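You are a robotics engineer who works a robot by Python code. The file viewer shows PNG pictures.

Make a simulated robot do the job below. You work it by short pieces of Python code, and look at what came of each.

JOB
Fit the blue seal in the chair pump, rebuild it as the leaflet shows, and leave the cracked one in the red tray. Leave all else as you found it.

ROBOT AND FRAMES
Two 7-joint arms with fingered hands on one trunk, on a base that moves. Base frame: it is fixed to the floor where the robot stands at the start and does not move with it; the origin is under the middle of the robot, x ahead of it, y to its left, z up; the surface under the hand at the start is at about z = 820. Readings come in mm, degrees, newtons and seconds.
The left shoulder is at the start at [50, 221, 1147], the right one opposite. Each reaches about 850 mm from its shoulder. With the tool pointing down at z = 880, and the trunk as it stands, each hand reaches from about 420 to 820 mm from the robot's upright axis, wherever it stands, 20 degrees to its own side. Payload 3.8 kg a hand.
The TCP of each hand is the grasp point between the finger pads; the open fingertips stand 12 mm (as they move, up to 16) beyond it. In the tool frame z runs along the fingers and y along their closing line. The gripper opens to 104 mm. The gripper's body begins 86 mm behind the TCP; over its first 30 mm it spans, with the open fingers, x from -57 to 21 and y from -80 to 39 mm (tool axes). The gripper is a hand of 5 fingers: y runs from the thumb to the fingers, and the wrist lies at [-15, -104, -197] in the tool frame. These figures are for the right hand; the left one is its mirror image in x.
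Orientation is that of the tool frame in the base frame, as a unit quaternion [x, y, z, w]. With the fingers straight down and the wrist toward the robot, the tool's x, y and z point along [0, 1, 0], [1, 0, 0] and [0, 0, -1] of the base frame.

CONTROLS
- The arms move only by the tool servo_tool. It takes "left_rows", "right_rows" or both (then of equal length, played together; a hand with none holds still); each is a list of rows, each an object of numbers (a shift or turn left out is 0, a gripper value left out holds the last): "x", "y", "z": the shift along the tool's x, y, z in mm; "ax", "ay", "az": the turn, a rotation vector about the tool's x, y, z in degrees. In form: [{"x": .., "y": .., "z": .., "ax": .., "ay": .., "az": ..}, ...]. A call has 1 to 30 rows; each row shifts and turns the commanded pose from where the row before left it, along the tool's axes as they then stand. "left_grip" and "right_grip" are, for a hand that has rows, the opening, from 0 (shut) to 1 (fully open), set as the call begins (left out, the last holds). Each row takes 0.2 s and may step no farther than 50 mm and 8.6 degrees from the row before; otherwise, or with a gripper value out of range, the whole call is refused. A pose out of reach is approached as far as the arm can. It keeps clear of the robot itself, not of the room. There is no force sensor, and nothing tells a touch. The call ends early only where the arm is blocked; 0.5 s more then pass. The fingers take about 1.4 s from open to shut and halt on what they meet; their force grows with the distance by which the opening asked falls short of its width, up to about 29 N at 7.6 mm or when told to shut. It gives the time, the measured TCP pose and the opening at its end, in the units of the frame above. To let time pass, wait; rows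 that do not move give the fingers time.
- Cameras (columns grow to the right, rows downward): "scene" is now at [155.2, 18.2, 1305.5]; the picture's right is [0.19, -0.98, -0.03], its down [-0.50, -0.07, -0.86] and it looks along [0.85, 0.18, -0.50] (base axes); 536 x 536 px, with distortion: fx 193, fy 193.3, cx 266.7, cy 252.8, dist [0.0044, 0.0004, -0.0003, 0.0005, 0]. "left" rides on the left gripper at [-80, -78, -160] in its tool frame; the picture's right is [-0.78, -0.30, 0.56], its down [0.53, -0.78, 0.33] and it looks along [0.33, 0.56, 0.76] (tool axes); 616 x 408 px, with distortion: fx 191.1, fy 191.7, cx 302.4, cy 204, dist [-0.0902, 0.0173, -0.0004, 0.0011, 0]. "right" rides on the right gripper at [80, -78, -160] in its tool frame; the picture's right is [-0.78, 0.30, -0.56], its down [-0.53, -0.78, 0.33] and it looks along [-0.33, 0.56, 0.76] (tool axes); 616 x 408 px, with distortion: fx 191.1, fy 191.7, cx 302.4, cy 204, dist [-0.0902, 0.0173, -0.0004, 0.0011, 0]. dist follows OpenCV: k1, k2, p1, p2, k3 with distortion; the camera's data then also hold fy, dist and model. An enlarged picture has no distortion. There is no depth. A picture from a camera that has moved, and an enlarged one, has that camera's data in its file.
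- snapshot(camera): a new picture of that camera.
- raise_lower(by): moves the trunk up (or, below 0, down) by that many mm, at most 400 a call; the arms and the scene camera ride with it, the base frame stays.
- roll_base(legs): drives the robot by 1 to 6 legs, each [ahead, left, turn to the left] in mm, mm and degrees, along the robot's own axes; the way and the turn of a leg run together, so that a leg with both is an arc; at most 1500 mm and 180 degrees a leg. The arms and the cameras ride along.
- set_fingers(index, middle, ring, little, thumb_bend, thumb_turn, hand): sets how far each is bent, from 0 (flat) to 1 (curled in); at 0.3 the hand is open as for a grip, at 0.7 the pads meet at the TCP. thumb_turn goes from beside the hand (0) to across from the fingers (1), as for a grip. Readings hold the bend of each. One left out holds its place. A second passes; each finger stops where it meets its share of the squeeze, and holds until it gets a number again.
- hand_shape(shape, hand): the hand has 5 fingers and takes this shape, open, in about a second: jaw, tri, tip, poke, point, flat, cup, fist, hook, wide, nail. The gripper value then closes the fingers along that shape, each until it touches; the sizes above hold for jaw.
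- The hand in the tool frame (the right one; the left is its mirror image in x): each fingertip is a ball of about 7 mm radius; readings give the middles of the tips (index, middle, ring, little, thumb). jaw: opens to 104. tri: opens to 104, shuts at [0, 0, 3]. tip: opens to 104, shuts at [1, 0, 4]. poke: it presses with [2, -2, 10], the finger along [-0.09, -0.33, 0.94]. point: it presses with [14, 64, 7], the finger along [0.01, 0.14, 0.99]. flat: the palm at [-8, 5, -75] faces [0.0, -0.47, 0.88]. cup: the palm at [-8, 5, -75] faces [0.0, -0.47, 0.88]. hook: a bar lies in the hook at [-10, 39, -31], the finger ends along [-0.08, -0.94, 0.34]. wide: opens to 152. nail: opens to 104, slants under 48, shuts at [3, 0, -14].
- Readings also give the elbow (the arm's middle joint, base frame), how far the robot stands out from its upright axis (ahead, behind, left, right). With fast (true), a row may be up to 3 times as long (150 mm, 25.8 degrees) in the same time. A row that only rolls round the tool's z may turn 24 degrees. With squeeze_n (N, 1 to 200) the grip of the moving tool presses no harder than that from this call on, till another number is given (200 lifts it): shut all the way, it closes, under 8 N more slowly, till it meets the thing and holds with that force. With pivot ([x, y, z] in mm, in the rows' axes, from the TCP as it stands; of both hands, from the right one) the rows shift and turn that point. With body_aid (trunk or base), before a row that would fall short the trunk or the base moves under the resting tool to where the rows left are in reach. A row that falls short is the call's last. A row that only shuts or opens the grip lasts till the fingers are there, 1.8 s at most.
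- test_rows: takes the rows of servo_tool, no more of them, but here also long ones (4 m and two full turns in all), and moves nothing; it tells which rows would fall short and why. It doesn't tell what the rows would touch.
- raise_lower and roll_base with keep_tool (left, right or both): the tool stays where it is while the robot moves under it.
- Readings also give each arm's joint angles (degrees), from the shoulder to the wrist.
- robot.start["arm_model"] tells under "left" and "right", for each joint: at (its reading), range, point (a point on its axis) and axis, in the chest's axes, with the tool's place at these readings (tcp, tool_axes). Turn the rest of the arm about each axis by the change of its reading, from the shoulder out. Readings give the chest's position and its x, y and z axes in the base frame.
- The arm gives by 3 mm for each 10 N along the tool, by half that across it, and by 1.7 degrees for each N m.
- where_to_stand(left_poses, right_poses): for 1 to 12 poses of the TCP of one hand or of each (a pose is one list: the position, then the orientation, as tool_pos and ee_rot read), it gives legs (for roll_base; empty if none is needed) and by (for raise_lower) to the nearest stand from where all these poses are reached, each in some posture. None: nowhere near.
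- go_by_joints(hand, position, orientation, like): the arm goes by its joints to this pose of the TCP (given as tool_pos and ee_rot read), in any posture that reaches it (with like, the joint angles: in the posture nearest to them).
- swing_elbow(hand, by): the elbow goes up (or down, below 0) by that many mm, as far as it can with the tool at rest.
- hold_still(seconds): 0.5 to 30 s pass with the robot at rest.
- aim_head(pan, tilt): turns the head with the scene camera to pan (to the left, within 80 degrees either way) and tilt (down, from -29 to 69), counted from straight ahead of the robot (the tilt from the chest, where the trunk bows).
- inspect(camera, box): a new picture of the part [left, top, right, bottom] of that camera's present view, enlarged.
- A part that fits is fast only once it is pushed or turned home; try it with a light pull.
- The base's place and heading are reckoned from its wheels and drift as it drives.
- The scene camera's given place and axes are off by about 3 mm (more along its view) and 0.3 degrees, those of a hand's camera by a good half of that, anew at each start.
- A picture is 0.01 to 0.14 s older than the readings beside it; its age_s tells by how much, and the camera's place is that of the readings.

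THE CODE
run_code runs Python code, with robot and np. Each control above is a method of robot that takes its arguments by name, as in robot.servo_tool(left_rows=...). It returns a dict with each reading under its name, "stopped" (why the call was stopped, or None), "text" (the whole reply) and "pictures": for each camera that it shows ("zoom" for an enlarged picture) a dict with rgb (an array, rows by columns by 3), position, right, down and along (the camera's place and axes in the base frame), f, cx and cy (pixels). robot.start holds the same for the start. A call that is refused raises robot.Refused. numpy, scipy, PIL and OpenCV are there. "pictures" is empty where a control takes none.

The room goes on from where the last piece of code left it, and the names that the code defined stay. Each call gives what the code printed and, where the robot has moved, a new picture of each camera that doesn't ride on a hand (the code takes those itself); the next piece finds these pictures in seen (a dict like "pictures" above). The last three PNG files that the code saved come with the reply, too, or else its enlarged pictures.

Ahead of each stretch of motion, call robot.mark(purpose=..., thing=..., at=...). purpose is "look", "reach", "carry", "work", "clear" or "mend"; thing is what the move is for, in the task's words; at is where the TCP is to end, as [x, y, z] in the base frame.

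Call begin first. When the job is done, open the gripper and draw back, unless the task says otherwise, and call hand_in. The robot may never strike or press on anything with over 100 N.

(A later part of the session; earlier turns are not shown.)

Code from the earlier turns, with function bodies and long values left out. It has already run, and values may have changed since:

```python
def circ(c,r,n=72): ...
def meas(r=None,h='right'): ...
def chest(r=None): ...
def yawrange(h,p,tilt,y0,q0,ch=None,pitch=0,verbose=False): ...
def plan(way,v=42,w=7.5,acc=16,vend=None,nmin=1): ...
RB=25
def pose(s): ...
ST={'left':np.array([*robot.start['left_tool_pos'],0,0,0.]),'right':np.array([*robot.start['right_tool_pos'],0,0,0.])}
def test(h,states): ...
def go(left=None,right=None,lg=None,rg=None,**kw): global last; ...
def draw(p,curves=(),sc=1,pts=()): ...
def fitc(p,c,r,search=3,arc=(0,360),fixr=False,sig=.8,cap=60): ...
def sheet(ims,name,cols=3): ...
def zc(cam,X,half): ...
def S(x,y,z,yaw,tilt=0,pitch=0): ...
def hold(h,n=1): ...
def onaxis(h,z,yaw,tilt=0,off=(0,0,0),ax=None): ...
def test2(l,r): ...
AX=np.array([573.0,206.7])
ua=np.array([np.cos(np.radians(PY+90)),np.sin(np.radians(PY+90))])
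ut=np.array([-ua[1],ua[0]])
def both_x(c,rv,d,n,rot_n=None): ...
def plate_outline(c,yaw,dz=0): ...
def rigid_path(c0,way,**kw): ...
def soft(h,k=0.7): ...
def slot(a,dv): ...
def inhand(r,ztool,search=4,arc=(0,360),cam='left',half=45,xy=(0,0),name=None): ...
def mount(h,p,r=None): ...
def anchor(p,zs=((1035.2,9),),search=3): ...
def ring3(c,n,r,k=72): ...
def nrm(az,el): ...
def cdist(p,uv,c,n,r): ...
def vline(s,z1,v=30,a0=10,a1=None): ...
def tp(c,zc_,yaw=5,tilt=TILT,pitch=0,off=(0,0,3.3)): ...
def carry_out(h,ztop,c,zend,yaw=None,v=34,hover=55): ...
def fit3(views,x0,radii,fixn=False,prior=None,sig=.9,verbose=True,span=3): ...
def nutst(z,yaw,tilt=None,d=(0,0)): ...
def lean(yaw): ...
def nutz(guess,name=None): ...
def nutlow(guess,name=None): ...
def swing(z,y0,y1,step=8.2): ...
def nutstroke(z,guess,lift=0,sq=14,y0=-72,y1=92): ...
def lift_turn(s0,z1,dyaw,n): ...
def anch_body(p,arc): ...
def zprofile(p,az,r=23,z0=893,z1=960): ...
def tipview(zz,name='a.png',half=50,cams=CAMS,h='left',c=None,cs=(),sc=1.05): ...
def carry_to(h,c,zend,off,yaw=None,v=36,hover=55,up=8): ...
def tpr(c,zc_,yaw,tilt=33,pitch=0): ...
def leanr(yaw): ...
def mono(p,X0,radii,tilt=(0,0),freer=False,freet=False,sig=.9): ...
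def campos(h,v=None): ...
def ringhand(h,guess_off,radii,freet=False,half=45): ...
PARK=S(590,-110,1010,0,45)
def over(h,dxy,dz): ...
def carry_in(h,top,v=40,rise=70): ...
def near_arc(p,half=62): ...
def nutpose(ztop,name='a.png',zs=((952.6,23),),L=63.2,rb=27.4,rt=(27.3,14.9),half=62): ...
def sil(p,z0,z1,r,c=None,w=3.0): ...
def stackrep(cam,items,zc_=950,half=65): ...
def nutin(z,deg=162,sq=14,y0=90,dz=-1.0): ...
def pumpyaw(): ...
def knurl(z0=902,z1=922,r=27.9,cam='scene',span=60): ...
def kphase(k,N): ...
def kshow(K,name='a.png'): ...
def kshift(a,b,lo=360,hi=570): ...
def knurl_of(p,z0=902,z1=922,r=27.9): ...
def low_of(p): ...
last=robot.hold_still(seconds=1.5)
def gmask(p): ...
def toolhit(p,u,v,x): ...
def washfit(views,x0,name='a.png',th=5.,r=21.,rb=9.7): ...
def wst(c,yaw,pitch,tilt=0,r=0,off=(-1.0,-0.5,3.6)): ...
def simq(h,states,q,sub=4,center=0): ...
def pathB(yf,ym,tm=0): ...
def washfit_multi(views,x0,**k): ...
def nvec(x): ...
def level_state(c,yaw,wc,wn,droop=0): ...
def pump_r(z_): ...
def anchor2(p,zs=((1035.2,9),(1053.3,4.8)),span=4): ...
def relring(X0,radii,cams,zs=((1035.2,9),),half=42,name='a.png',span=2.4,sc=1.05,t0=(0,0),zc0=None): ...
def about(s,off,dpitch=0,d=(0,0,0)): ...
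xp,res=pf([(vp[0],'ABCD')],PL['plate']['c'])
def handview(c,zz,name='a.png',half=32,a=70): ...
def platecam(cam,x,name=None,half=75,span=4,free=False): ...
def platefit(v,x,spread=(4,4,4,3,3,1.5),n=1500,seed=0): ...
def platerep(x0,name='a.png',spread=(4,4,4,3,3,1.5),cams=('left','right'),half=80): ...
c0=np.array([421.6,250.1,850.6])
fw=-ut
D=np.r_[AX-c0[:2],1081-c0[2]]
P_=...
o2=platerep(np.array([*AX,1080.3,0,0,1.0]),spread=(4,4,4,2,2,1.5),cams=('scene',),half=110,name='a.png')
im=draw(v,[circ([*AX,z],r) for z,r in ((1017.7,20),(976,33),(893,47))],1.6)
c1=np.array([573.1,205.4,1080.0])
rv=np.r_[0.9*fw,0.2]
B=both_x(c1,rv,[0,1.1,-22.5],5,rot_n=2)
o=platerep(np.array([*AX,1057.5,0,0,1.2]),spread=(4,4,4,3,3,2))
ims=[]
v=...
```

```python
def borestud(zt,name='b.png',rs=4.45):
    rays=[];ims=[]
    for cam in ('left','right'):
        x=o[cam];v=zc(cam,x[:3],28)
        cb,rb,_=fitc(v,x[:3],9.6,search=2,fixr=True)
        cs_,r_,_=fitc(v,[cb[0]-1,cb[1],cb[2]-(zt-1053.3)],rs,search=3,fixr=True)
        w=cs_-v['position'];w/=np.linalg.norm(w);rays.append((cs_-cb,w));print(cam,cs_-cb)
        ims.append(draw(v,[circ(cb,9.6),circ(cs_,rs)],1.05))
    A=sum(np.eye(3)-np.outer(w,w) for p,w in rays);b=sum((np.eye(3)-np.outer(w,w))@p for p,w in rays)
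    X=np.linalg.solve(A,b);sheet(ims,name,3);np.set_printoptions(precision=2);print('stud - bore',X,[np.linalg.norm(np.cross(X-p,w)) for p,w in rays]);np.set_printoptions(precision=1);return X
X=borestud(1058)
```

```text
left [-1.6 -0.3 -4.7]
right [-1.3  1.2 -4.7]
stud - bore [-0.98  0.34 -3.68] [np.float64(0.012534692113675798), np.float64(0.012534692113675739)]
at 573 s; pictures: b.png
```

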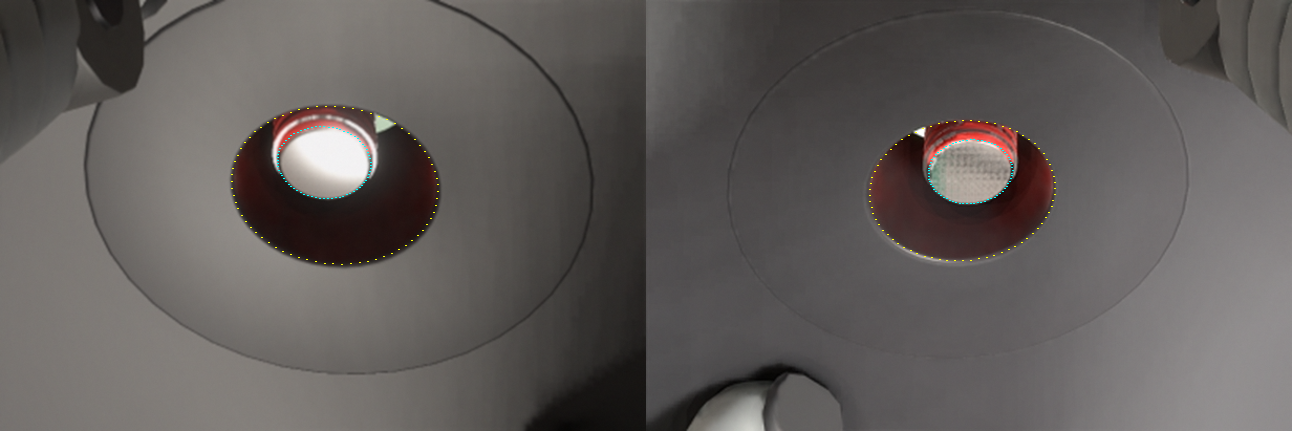

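```python
def both_way(ds):
    return {h:[ST[h]+np.r_[d,0,0,0] for d in ds] for h in ('left','right')}
B=both_way([[-1.0,.3,-.5],[-1.0,.3,-1.5],[-1.0,.3,-3.5],[-1.0,.3,-5.5],[-1.0,.3,-8]])
robot.mark(purpose='carry',thing='square plate',at=list(B['left'][-1][:3]))
go(**B)
o=platerep(np.array([*AX,1050,0,0,1.2]),spread=(5,5,6,3,3,2))
X=borestud(np.mean([o['left'][2],o['right'][2]])-1)
```

```text
left t 574.4 pos [ 580.7  245.4 1054.5] err [ 1.5 -1.   1.2] rot err [-0.3  0.1  0.4] w 14.3 q [-49. 140.  51.  64. 134. -87.  94.] stopped None
right t 574.4 pos [ 568.8  161.3 1056.3] err [ 3.7 -0.1  3. ] rot err [ 0.2  0.2 -0.3] w 13.2 q [108.  -2. -85.  52. -77.  86. -24.] stopped None
left centre [ 571.7  207.8 1052.3] left up -0.4 near up 1.2 yaw -11.2
    tips in plate frame a [47.2 47.9 38. ] t [-5.1 10.1  1.7] z [-12.6 -12.5   3.1]
right centre [ 574.9  207.6 1051.9] left up -0.8 near up 1.3 yaw -11.0
    tips in plate frame a [-54.4 -55.4 -45.4] t [-11.3   5.3  -3.9] z [-11.3 -11.    3.7]
left [-0.9 -0.4  2.2]
right [-1.2  0.8  2.2]
stud - bore [-0.67  0.03  2.98] [np.float64(0.18838152870394909), np.float64(0.18838152870394875)]
at 574 s; pictures: scene, a.png, b.png
```

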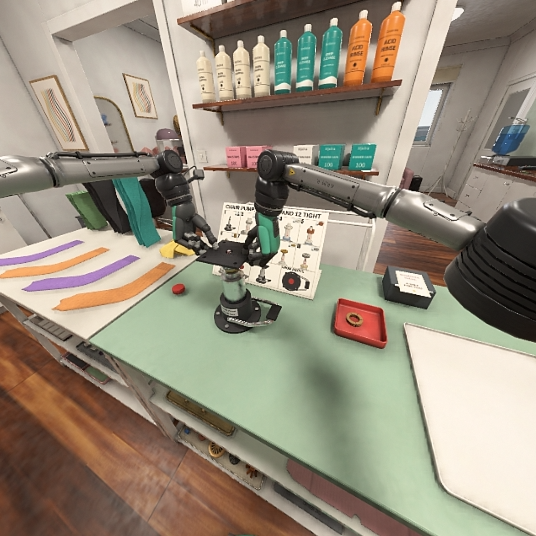

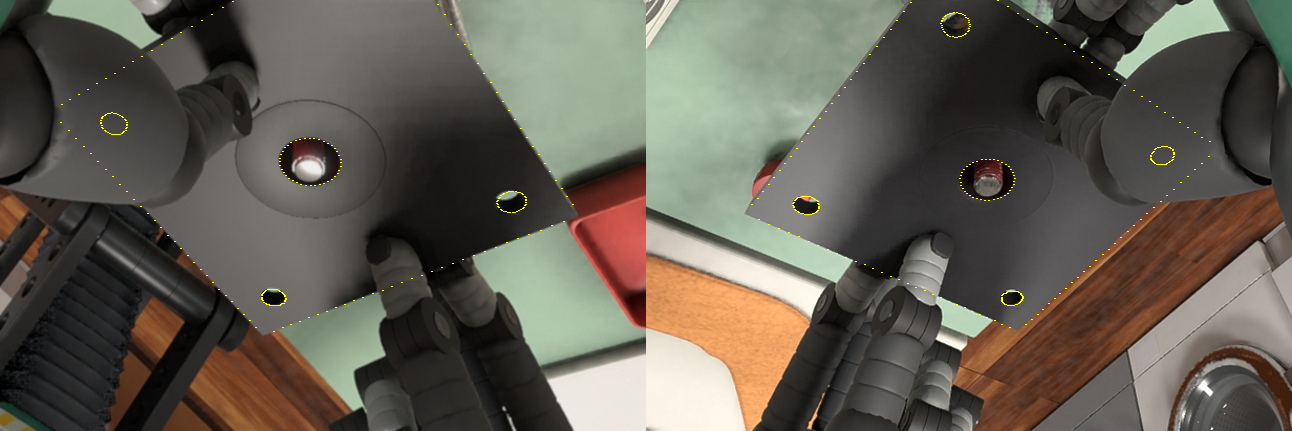

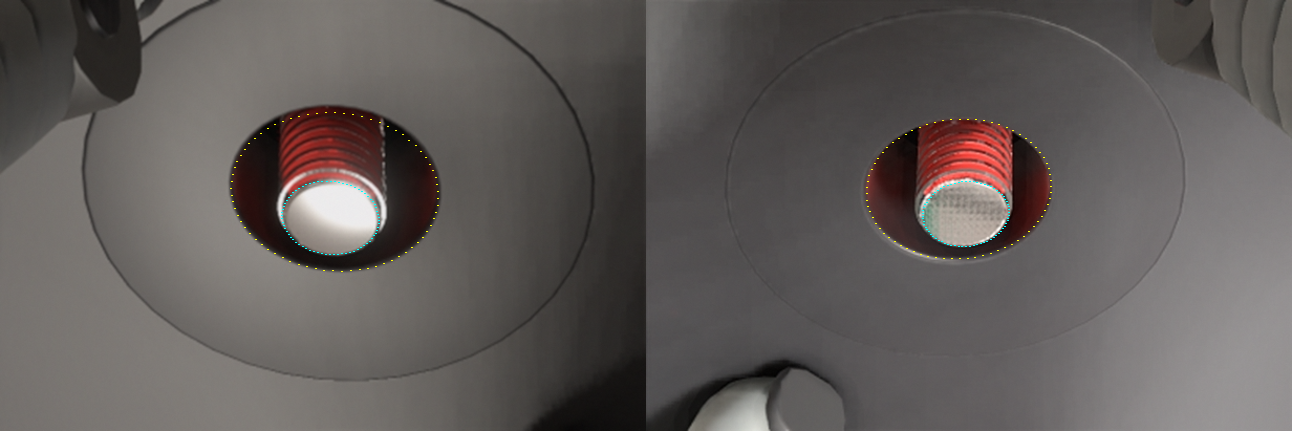

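```python
print(xp)
B=both_way([[-.3,0,-1.5],[-.4,0,-3.5],[-.4,0,-6]])
go(**B)
o=platerep(np.array([*AX,1046,0,0,1.2]),spread=(5,5,7,4,4,2))
X=borestud(np.mean([o['left'][2],o['right'][2]])-1.5)
```

```text
[420.5 241.1 837.4  -0.    0.1   0.8]
left t 576.1 pos [ 579.4  245.7 1048.7] err [ 0.6 -0.7  1.4] rot err [-0.4  0.   0.3] w 14.1 q [-49. 139.  50.  65. 134. -86.  94.] stopped None
right t 576.1 pos [ 565.3  162.1 1049. ] err [0.6 0.7 1.7] rot err [ 0.1  0.1 -0.4] w 13.1 q [108.  -2. -85.  54. -77.  86. -23.] stopped None
left centre [ 571.5  206.9 1046.7] left up 0.0 near up 0.6 yaw -12.1
    tips in plate frame a [47.2 47.9 38.2] t [-5.7  9.6  1. ] z [-13.1 -12.9   2.7]
right centre [ 573.4  206.8 1045.6] left up -0.7 near up 0.3 yaw -11.8
    tips in plate frame a [-54.2 -55.1 -45.2] t [-10.3   6.4  -3.1] z [-11.3 -10.8   3.8]
left [ 0.9 -0.2  8.7]
right [0.5 0.  8.7]
stud - bore [ 0.73 -0.15  8.76] [np.float64(0.1791836224392161), np.float64(0.1791836224392157)]
at 576 s; pictures: scene, a.png, b.png
```

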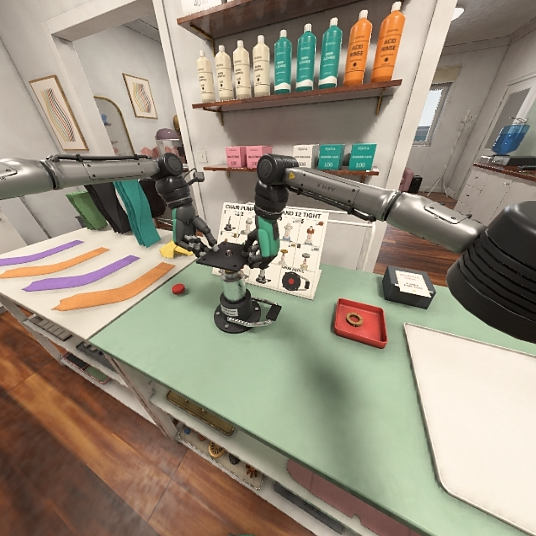

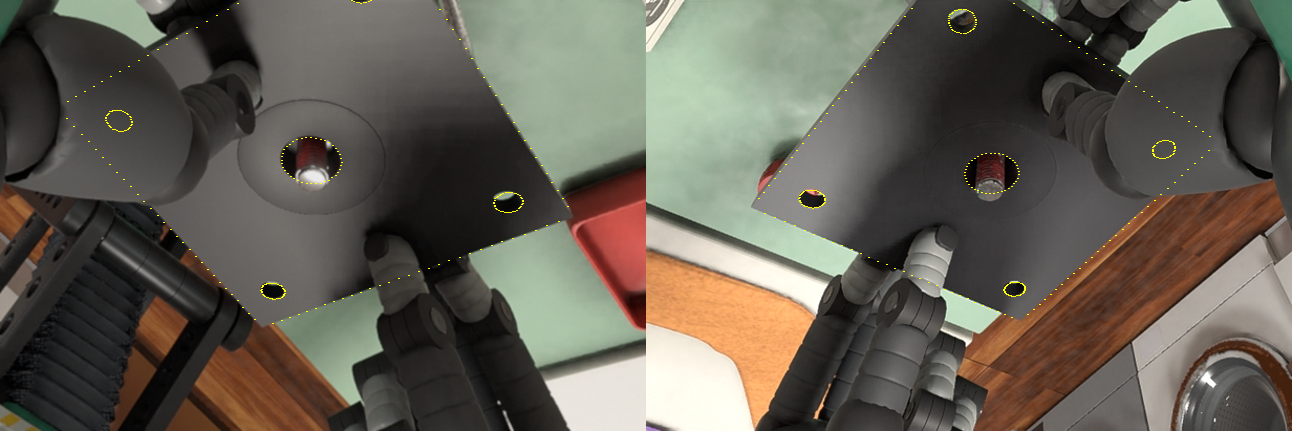

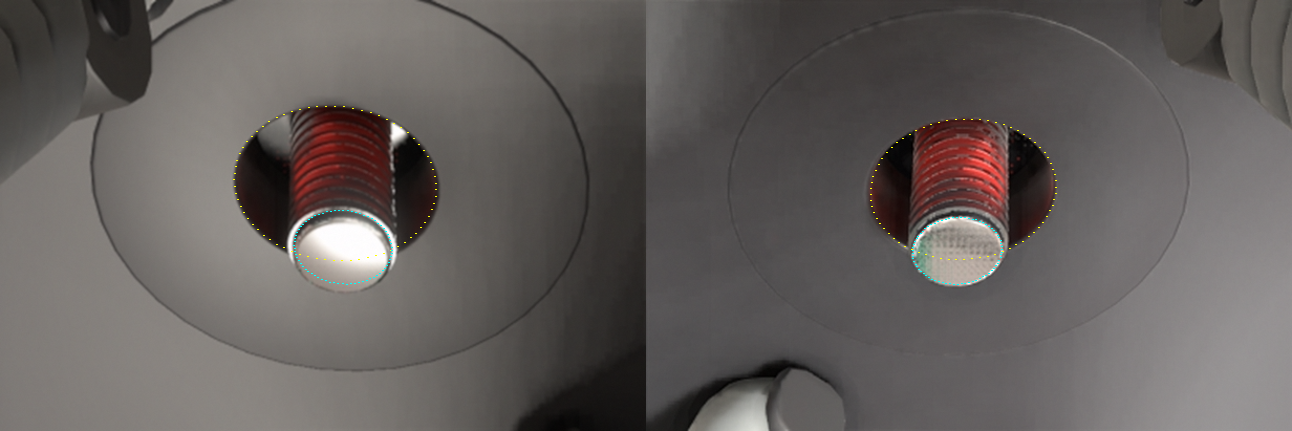

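```python
B=both_way([[.4,0,-2],[.5,0,-4.5],[.5,0,-7],[.5,0,-8.5]])
go(**B)
o=platerep(np.array([*AX,1038,0,0,1.2]),spread=(5,5,6,4,4,2))
X=borestud(1036.5)
ims=[]
v=zc('scene',[*AX,1020],75);sheet([draw(v,[],1.5)],'c.png',1)
```

```text
left t 577.4 pos [ 580.6  246.3 1040.8] err [ 1.3 -0.1  2. ] rot err [-0.3  0.2  0.4] w 11.6 q [-50. 139.  50.  65. 134. -86.  94.] stopped None
right t 577.4 pos [ 563.8  161.4 1040.4] err [-1.4 -0.   1.6] rot err [ 0.1  0.  -0.4] w 13.3 q [107.  -2. -86.  55. -78.  85. -22.] stopped None
left centre [ 572.2  207.8 1038.8] left up 0.8 near up -0.1 yaw -12.7
    tips in plate frame a [46.4 47.5 39. ] t [-7.9  9.  -0.3] z [-13.9 -12.9   2.1]
right centre [ 574.7  206.  1037. ] left up -0.0 near up 0.1 yaw -12.8
    tips in plate frame a [-54.2 -55.1 -45. ] t [-9.4  7.2 -2.2] z [-11.7 -11.    3.4]
left [ 1.   0.6 16.8]
right [ 0.1  0.5 16.8]
stud - bore [ 0.42  0.44 16.62] [np.float64(0.38177281573705923), np.float64(0.38177281573705946)]
at 577 s; pictures: scene, a.png, b.png, c.png
```

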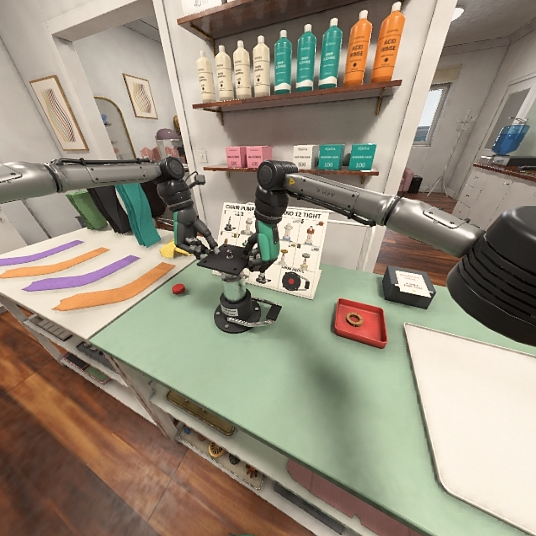

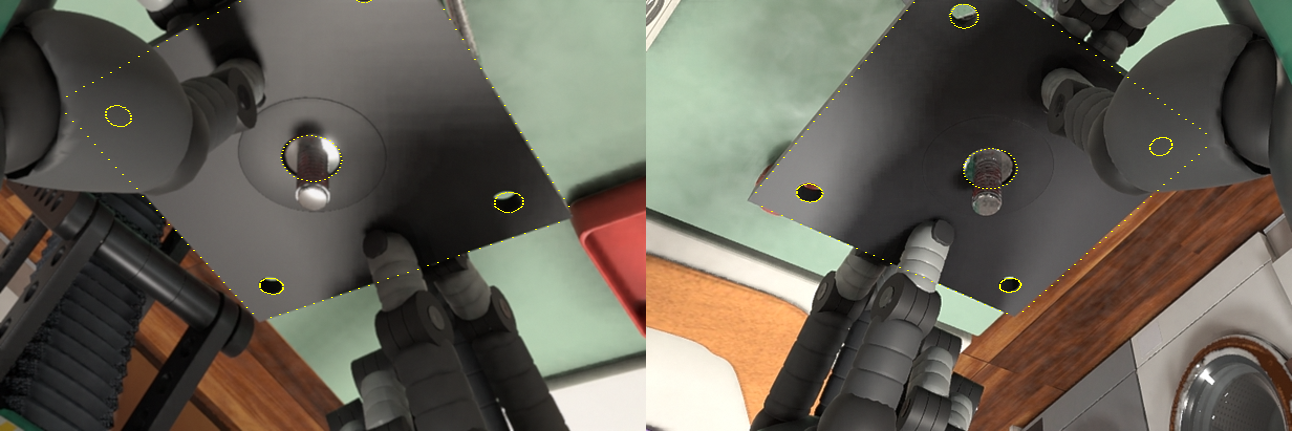

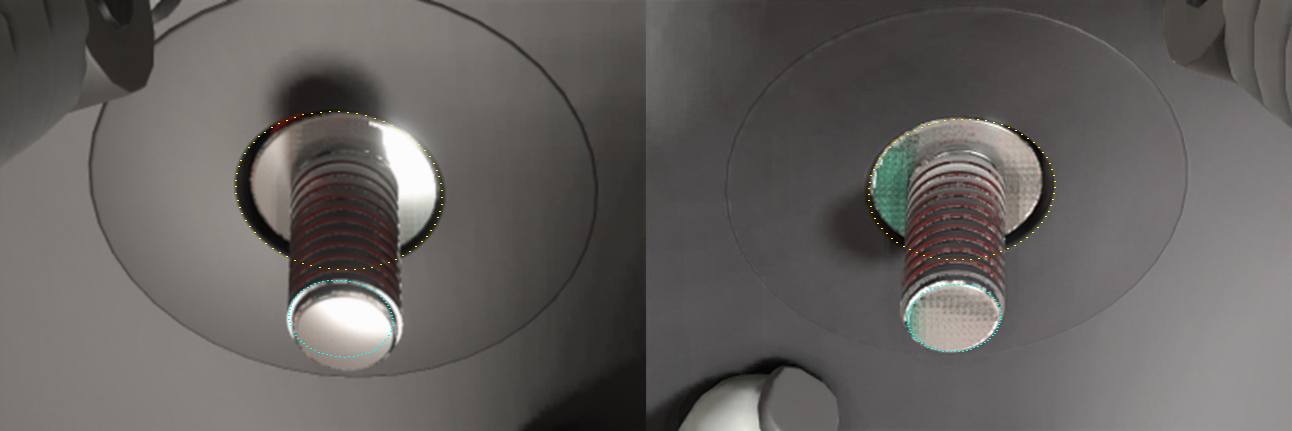

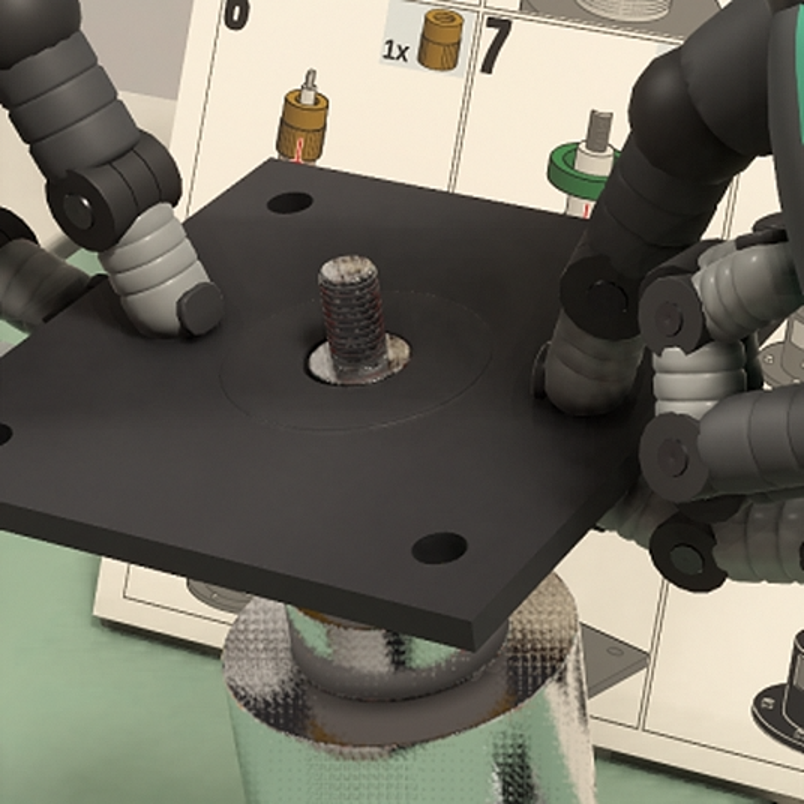

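```python
B=both_x(np.r_[AX,1036.],[0,0,1.0],[.3,.3,-1.8],2)
robot.mark(purpose='work',thing='square plate',at=list(B['left'][-1][:3]))
go(**B)
o=platerep(np.array([*AX,1036.5,0,0,1.2]),spread=(4,4,4,3,3,2))
X=borestud(1035.5,rs=4.6)
print(pumpyaw())
```

```text
left t 578.1 pos [ 578.5  246.5 1039.2] err [-0.4 -0.3  2.2] rot err [-0.1  0.1  0.1] w 10.8 q [-49. 139.  50.  66. 134. -85.  95.] stopped None
right t 578.1 pos [ 565.8  161.  1040.8] err [-0.5 -0.6  3.8] rot err [ 0.1 -0.1 -0.2] w 13.6 q [107.  -2. -86.  54. -78.  85. -24.] stopped None
left centre [ 571.8  207.1 1038.8] left up 0.6 near up 0.3 yaw -11.3
    tips in plate frame a [48.7 47.8 38.2] t [-5.6 10.6  1.3] z [-13.2 -12.7   3.1]
right centre [ 573.4  206.9 1037.4] left up -0.0 near up 0.1 yaw -11.4
    tips in plate frame a [-53.6 -55.6 -45.7] t [-10.1   6.3  -2.8] z [-12.  -11.3   4.2]
left [ 1.5  0.7 17.8]
right [ 0.7 -0.3 17.8]
stud - bore [ 0.77  0.17 17.17] [np.float64(0.28622158610097626), np.float64(0.2862215861009776)]
[573.8 207.4 -11.8  62.5]
at 578 s; pictures: scene, a.png, b.png
```

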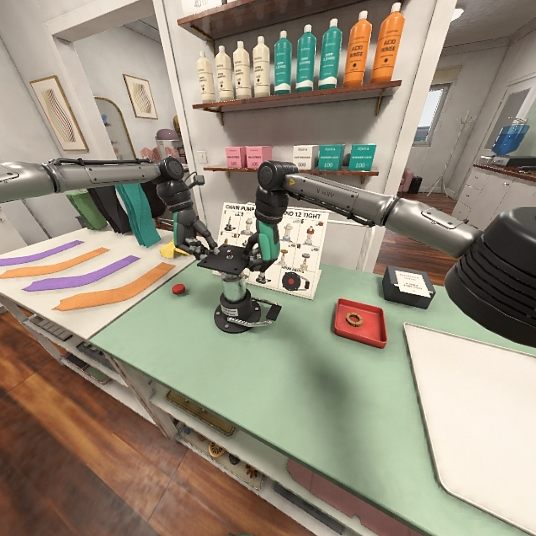

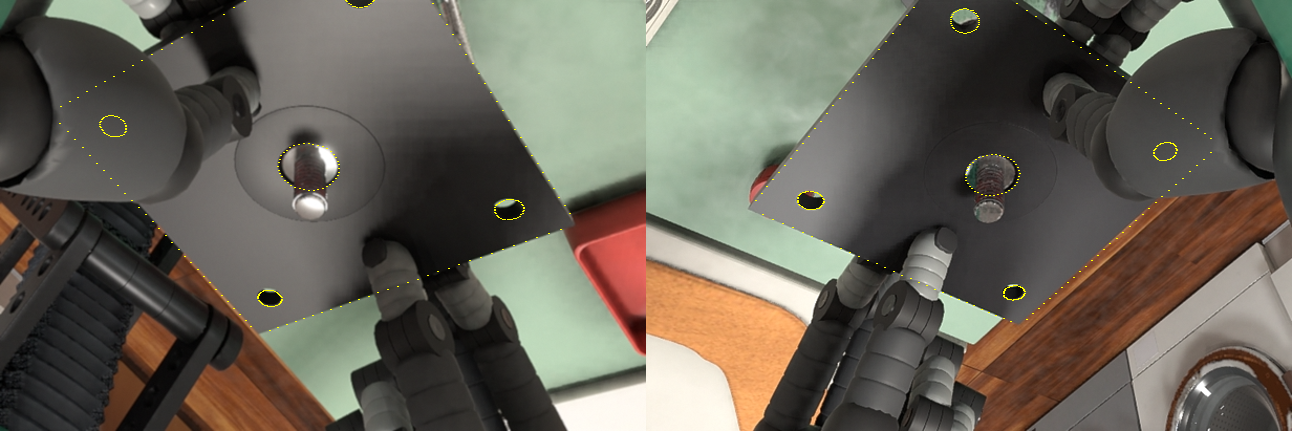

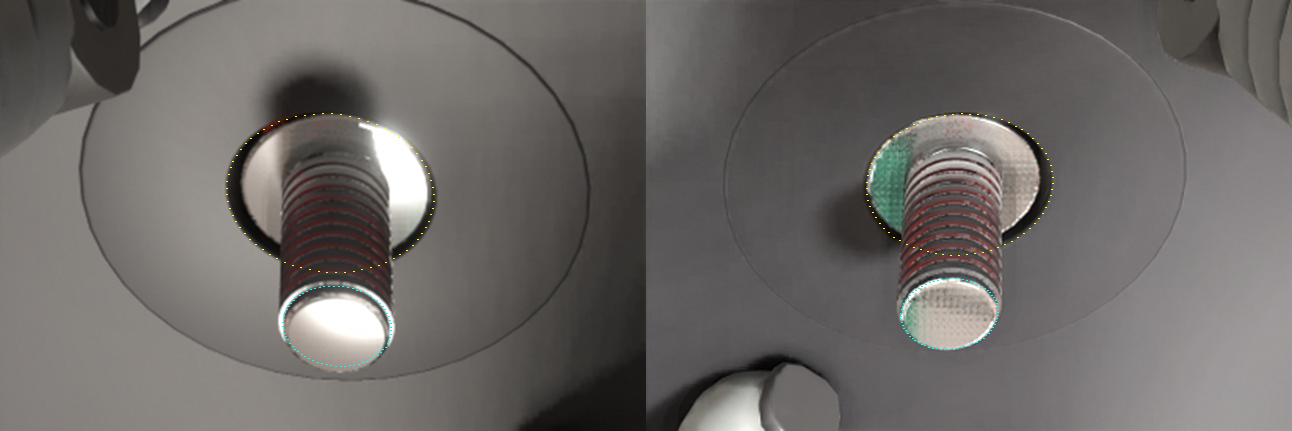

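```python
e=ST['left'][:3]+np.r_[ua*32,1]
robot.mark(purpose='clear',thing='square plate',at=list(e))
Ls=[ST['left']+np.r_[ua*d,z,0,0,0] for d,z in ((0,.7),(0,1.2),(1,1.2),(5,1.2),(13,1.2),(23,1.2),(32,1.2))]
Rs=[ST['right']+np.r_[-ua*d,z,0,0,0] for d,z in ((0,.7),(0,1.2),(1,1.2),(5,1.2),(13,1.2),(23,1.2),(32,1.2))]
go(left=Ls,right=Rs,lg=.27,rg=.27)
o=platerep(np.array([*AX,1036.5,0,0,1.2]),spread=(4,4,4,3,3,5),cams=('left','right','scene'))
```

```text
left t 581.5 pos [ 585.9  276.8 1039.5] err [ 0.5 -1.4  1.3] rot err [-0.1  0.1  0.1] w 29.7 q [-51. 139.  50.  60. 134. -88.  90.] stopped None
right t 581.5 pos [ 560.7  129.1 1039.6] err [ 0.8 -1.2  1.4] rot err [-0.1  0.1 -0.3] w 30.1 q [107.   5. -86.  63. -78.  85. -22.] stopped None
left centre [ 570.4  206.7 1036.8] left up 0.0 near up 0.1 yaw -11.6
    tips in plate frame a [82.1 80.  55.9] t [-6.5 11.   0.3] z [-16.  -16.2  18.1]
right centre [ 573.8  207.6 1036.7] left up 0.1 near up 0.1 yaw -11.4
    tips in plate frame a [-87.7 -88.3 -62. ] t [-10.    6.5  -2. ] z [-17.4 -15.8  18. ]
scene centre [ 571.5  206.4 1035.5] left up 0.1 near up 0.1 yaw -11.3
at 581 s; pictures: scene, a.png
```

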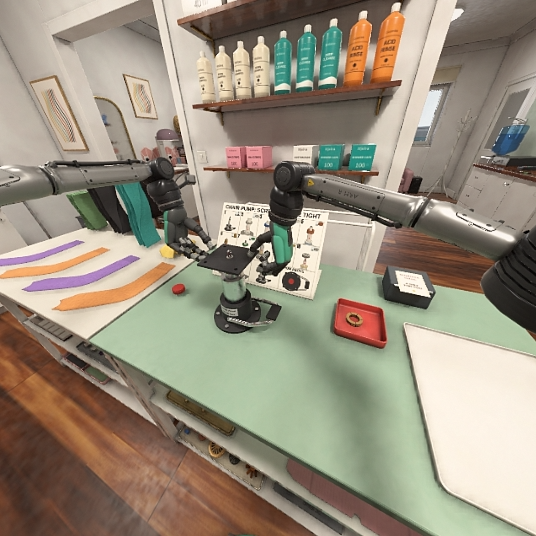

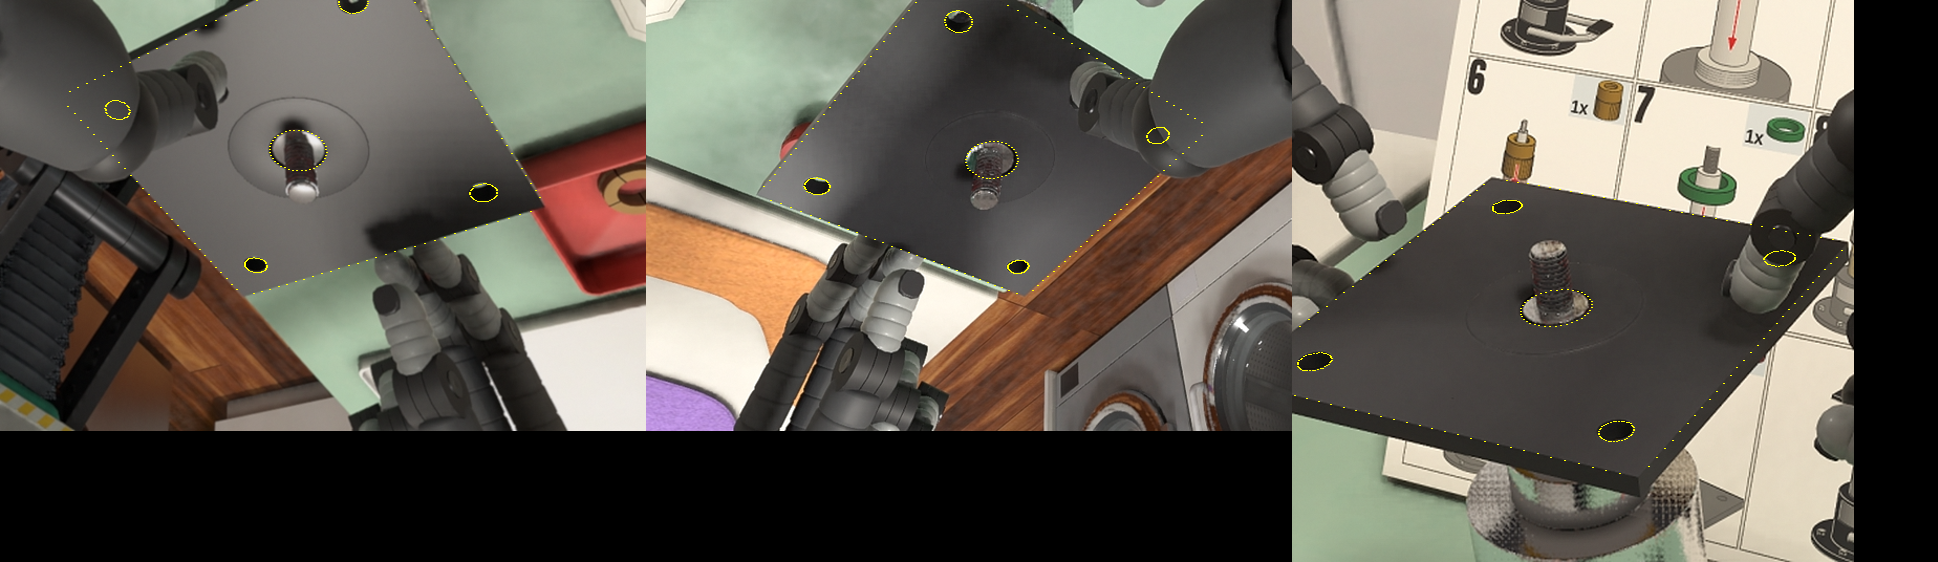

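```python
v=zc('scene',[636.2,457.9,835],45);c,r,s=fitc(v,[636.2,457.9,841.5],21,search=4,fixr=True);print(c,s)
sheet([draw(v,[circ(c,21),circ([*c[:2],818],12)],1.4)],'a.png',1)
q=np.array(last['left_joint angles'])
for p in ([*AX,1055],[*AX,1060],[636.2,457.9,838]):
    for y0 in (0,):
        print(p,yawrange('left',np.array(p,float),0,y0,q))
print(last['text'])
```

```text
[636.5 458.2 841.5] 7.046757910919836
[np.float64(573.0), np.float64(206.7), 1055] [(-104, array([-62., 144.,  71.,  55., 144., -91., -86.])), (56, array([-54., 144.,  71.,  92.,  77., -99., 106.]))]
[np.float64(573.0), np.float64(206.7), 1060] [(-104, array([-62., 144.,  72.,  54., 143., -92., -85.])), (56, array([-54., 144.,  72.,  92.,  77., -99., 106.]))]
[636.2, 457.9, 838] [(-8, array([-63., 130.,  30.,  62., 146., -24., -29.])), (56, array([-63., 140.,  32.,  67.,  81., -49.,  93.]))]
t: 581.5
left_tool_pos: [585.9, 276.8, 1039.5]
left_ee_rot: [0.061, 0.897, -0.435, -0.045]
left_gripper_width: 29.7
left_shape: tri
left_bend: [0.6, 0.59, 0.95, 0.96, 0.58, 1.0]
left_fingertips: [[-8.7, 20.8, 3.2], [8.9, 20.6, 4.5], [24.3, -6.2, -56.6], [35.8, -8.1, -62.8], [0.4, -21.8, 2.6]]
left_joint angles: [-50.9, 138.8, 49.6, 60.0, 133.8, -87.8, 90.5]
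left_elbow: [259.0, 397.4, 1249.4]
right_tool_pos: [560.7, 129.1, 1039.6]
right_ee_rot: [0.895, -0.076, 0.022, -0.439]
right_gripper_width: 30.1
right_shape: tri
right_bend: [0.59, 0.59, 0.95, 0.96, 0.58, 1.0]
right_fingertips: [[7.5, 21.6, 4.5], [-9.1, 20.5, 3.9], [-24.4, -6.3, -54.5], [-36.2, -7.8, -61.7], [-0.2, -22.2, 3.3]]
right_joint angles: [106.7, 5.4, -85.6, 62.9, -77.6, 85.1, -22.4]
right_elbow: [339.4, -219.5, 1191.1]
left joints allow a turn about the tool's z of: [100.0, -20.0]
right joints allow a turn about the tool's z of: [60.0, -270.0]
trunk travel left (down, up): [-225.0, 231.0]
robot x, y, heading: [1.5, 2.6, -0.1]
stands out: [634.0, 316.0, 467.0, 305.0]
chest position: [11.5, 0.8, 1152.2]
chest axes: [[0.9899, 0.0, -0.1417], [0.0, 1.0, -0.0002], [0.1417, 0.0002, 0.9899]]
head pan, tilt: [11.2, 22.3]
at 581 s; pictures: a.png
```

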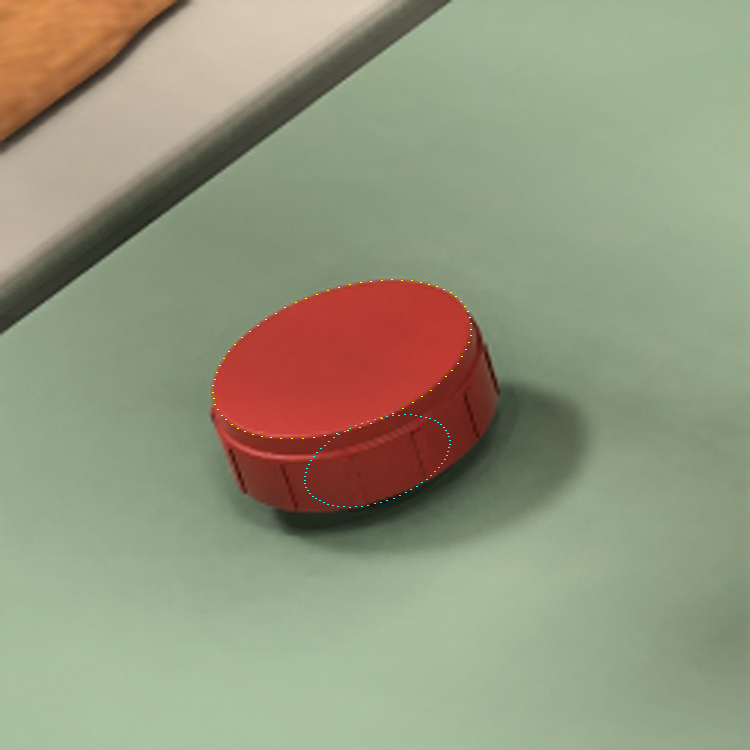

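```python
ch0=(np.array(last['chest position']),np.array(last['chest axes']))
print([k for k in last.keys()])
```

```text
['stopped', 'text', 't', 'left_tool_pos', 'left_ee_rot', 'left_gripper_width', 'left_shape', 'left_bend', 'left_fingertips', 'left_joint angles', 'left_elbow', 'right_tool_pos', 'right_ee_rot', 'right_gripper_width', 'right_shape', 'right_bend', 'right_fingertips', 'right_joint angles', 'right_elbow', "left joints allow a turn about the tool's z of", "right joints allow a turn about the tool's z of", 'trunk travel left (down, up)', 'robot x, y, heading', 'stands out', 'chest position', 'chest axes', 'head pan, tilt', 'pictures']
at 581 s; pictures: none, as the robot has not moved
```

```python
cp,cR=chest()
q=np.array(last['left_joint angles'])
for dz in (0,60,120,180):
    for nm,q0 in (('now',q),('normal',np.array([100,20,80,70,70,-85,20.]))):
        print(dz,nm,yawrange('left',np.array([*AX,1057.]),0,0,q0,ch=(cp+[0,0,dz],cR)))
print(test('left',[ST['left']+[6,30,10,0,0,0],S(620,400,1000,45,0,15),S(636.5,458.2,880,35),S(636.5,458.2,838,35),S(636.5,458.2,900,35),S(590,260,1090,50),S(*AX,1090,52),S(*AX,1060,52),S(*AX,1058,-20),S(*AX,1058,-100)]))
print(test('left',[ST['left']+[6,30,10,0,0,0],S(620,400,1000,45,0,15),S(636.5,458.2,880,35),S(636.5,458.2,838,35),S(636.5,458.2,900,35),S(590,260,1090,50),S(*AX,1090,70),S(*AX,1060,70),S(*AX,1058,-20),S(*AX,1058,-120)]))
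```

```text
0 now [(-104, array([-62., 144.,  71.,  55., 144., -92., -86.])), (56, array([-54., 144.,  71.,  92.,  77., -99., 106.]))]
0 normal [(-128, array([ 112.,   23., -103.,   34.,  138., -112., -109.])), (120, array([ 130.,    7., -139.,   52.,  121., -112.,  144.]))]
60 now [(-104, array([-63., 143.,  62.,  59., 149., -84., -91.])), (56, array([-57., 144.,  66.,  95.,  74., -93., 111.]))]
60 normal [(-144, array([ 113.,   13., -137.,   27.,  161., -112., -134.])), (136, array([ 121.,    5., -143.,   44.,  129., -112.,  156.]))]
120 now [(-96, array([-63., 142.,  53.,  65., 153., -70., -90.])), (56, array([-63., 144.,  64.,  96.,  70., -89., 116.]))]
120 normal [(-152, array([ 106.,    9., -142.,   21.,  161., -112., -145.])), (152, array([ 111.,    3., -144.,   34.,  136., -112.,  168.]))]
180 now [(-88, array([-63., 143.,  43.,  69., 161., -57., -90.])), (40, array([-61., 144.,  51., 100.,  65., -71., 111.]))]
180 normal [(-144, array([  89.,   14.,  -79.,   20.,  105., -112., -134.])), (152, array([ 100.,    4., -130.,   27.,  120., -112.,  169.]))]
every row is in reach
left hand would fall short: row 7, 8, 10 (row 7: joint 2, 6 at its end (1 is at the shoulder); short by 7.0 mm and 3.0 degrees; another posture of the arm reaches the last pose; with body_aid the robot looks for a place from which the rows are in reach)
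at 581 s; pictures: scene
```

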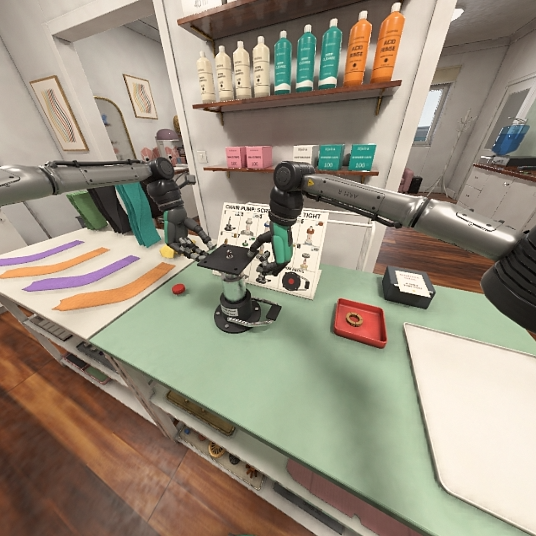

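```python
cC=np.array([636.4,458.1])
top=onaxis('left',872,35,0,(-1.2,0,0),ax=cC)
Ls=plan([ST['left'],ST['left']+[12,55,2,-10,0,-14],S(cC[0],cC[1]-8,945,38,0,3),top],v=38,acc=12,vend=10)
Rs=plan([ST['right'],ST['right']+[-5,-60,2,14,4,-8],PARK],v=38,acc=12,vend=10)
print(len(Ls),len(Rs),test2(Ls,Rs).split('\n')[0])
for h,ss in (('left',Ls),('right',Rs)):
    for s in ss[::3]:
        p,T=pose(s);sg=1 if h=='right' else -1
        print(h,p,'cam',p+T@[80*sg,-78,-160],'wrist',p+T@[-15*sg,-104,-197])
```

```text
14 20 every row is in reach
left [ 586.4  282.6 1038.3] cam [ 681.6  341.8 1198.1] wrist [ 591.   369.1 1244.1]
left [ 598.5  334.7 1035. ] cam [ 689.3  338.6 1207.7] wrist [ 601.4  371.6 1255.2]
left [616.  388.9 994.8] cam [ 675.4  329.8 1171.1] wrist [ 591.4  374.4 1216.3]
left [633.5 441.8 949.3] cam [ 637.9  340.2 1115.8] wrist [ 559.4  398.  1155.3]
left [635.8 458.4 877.8] cam [ 618.8  348.4 1038.1] wrist [ 542.8  411.1 1075.2]
right [ 559.4  125.3 1038.4] cam [ 631.8   38.  1197.2] wrist [ 536.8   37.6 1242.4]
right [ 556.5   70.8 1039. ] cam [ 631.8   25.  1213.1] wrist [ 535.7    7.  1251.9]
right [ 562.7   30.  1033.4] cam [ 611.3   23.3 1222.3] wrist [ 517.7  -18.2 1246.8]
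right [ 570.    -7.5 1027.2] cam [ 576.9    2.  1222. ] wrist [ 493.7  -62.  1229.8]
right [ 577.3  -45.  1020.9] cam [ 541.9  -44.1 1212.8] wrist [ 476.4 -125.9 1202.9]
right [ 584.6  -82.4 1014.6] cam [ 518.1 -110.2 1196. ] wrist [ 475. -202. 1168.]
right [ 589.6 -108.  1010.3] cam [ 512.1 -162.4 1181. ] wrist [ 484.9 -255.8 1140.9]
at 581 s; pictures: scene
```

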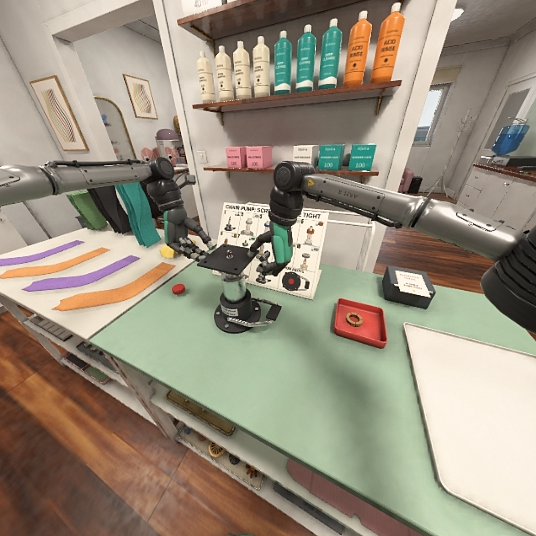

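```python
robot.mark(purpose='reach',thing='red cap',at=list(top[:3]))
go(left=Ls,right=Rs,lg=.62)
ims=[]
for cam in ('left','scene'):
    v=zc(cam,[*cC,838],45);c,r,s=fitc(v,[*cC,841.5],21,search=5,fixr=True);print(cam,c,s)
    if cam=='left':
        c2,r2,_=fitc(v,c,21,search=1);print('r',r2,'cap - hand',c-campos('left',v),campos('left',v)-ST['left'][:3])
    ims.append(draw(v,[circ(c,21)],1.05))
sheet(ims,'a.png',2);print(last['left_fingertips'])
```

```text
left t 585.8 pos [634.7 460.5 871.7] err [-1.   1.4 -0.3] rot err [-0.2  0.2  0.3] w 61.9 q [-55. 132.  31.  73.  82. -39.  70.] stopped None
right t 585.8 pos [ 591.  -110.3 1009.9] err [ 1.  -0.3 -0.1] rot err [ 0.  -0.3  0.1] w 30.1 q [  96.   60.  -89.  102.  -90.   34. -123.] stopped None
left [635.4 457.2 841.5] 5.426737467148839
r 21.24284621472561 cap - hand [  1.   -5.1 -29.5] [-1.3  3.2 -1. ]
scene [636.5 458.2 841.5] 5.25539765727813
[[-8.7, 39.3, 4.1], [8.4, 38.1, 3.3], [24.3, -6.2, -56.6], [35.8, -8.1, -62.8], [-0.7, -39.1, 2.7]]
at 586 s; pictures: scene, a.png
```

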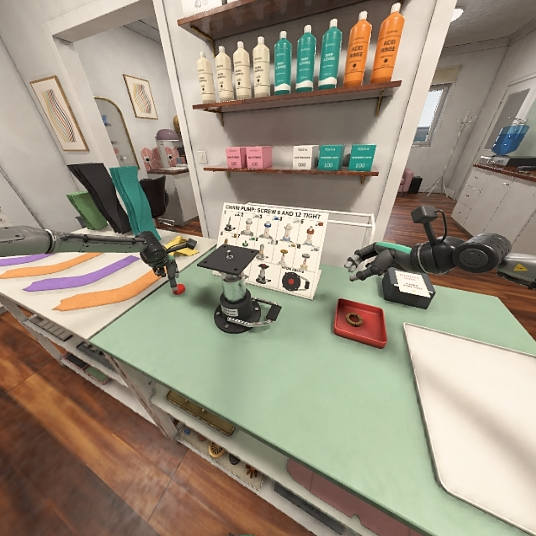

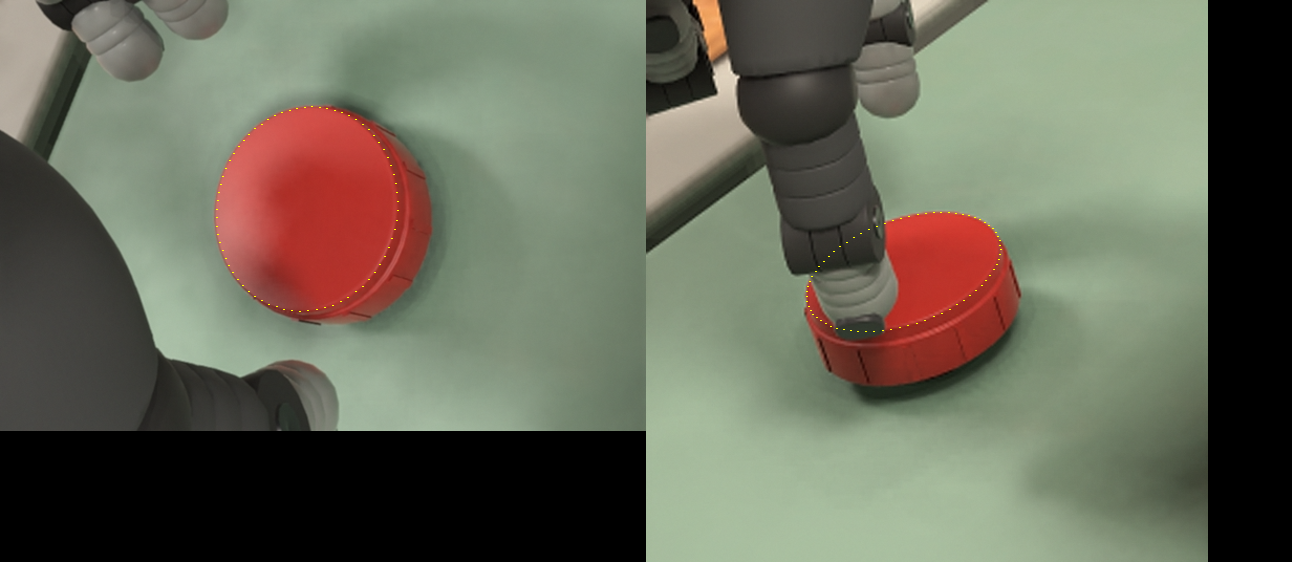

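```python
e=ST['left']+[.6,-3.2,0,0,0,0];e[2]=838
m=e.copy();m[2]=858
robot.mark(purpose='reach',thing='red cap',at=list(e[:3]))
go(left=plan([ST['left'],m,e],v=12,acc=7,vend=5))
v=zc('left',[*cC,838],45);c,r,s=fitc(v,[*cC,841.5],21,search=5,fixr=True)
T=meas(last,'left')[1];print('cap in tool',(c-campos('left',v))@T)
v2=zc('scene',[*cC,838],45)
sheet([draw(v,[circ(c,21)],1.05),draw(v2,[],1.05)],'a.png',2)
```

```text
left t 587.2 pos [635.5 455.6 840.4] err [-0.8 -0.3  2.4] rot err [-0.2  0.2  0.3] w 61.9 q [-60. 134.  31.  72.  80. -36.  74.] stopped None
cap in tool [-0.5  0.  -4. ]
at 587 s; pictures: scene, a.png
```

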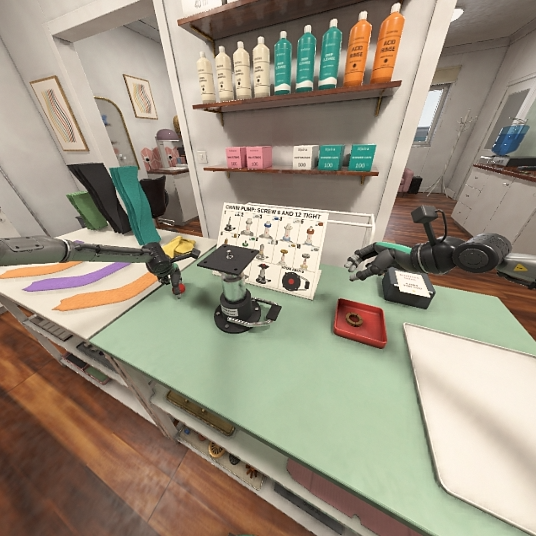

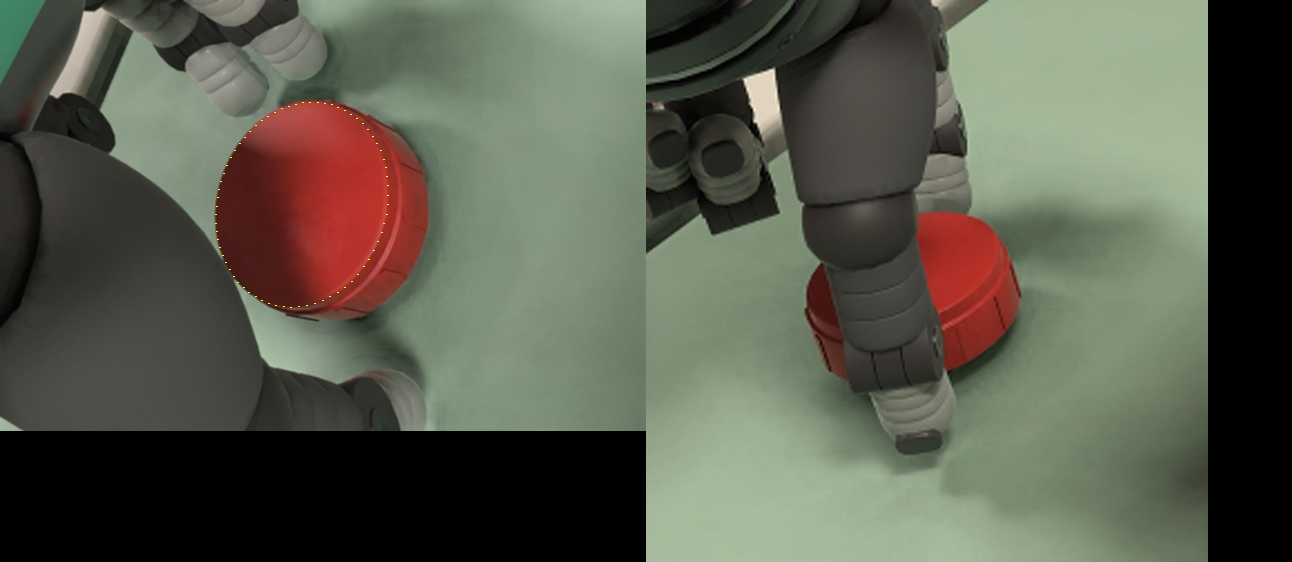

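```python
go(left=hold('left'),lg=0,squeeze_n=15)
print(last['left_fingertips'])
v=zc('left',[*cC,838],45);c,r,s=fitc(v,[*cC,841.5],21,search=5,fixr=True)
T=meas(last,'left')[1];print('cap in tool',(c-campos('left',v))@T)
v2=zc('scene',[*cC,838],45)
sheet([draw(v,[circ(c,21)],1.05),draw(v2,[],1.05)],'a.png',2)
```

```text
left t 588.7 pos [635.4 455.7 840.6] err [-0.9 -0.2  2.6] rot err [-0.2  0.2  0.3] w 37.5 q [-60. 134.  31.  72.  80. -36.  74.] stopped None
[[-8.7, 24.1, 3.5], [8.9, 23.9, 4.1], [25.1, -7.1, -57.3], [35.9, -8.1, -63.3], [0.4, -26.7, 3.5]]
cap in tool [-0.5 -3.2 -3.8]
at 589 s; pictures: scene, a.png
```

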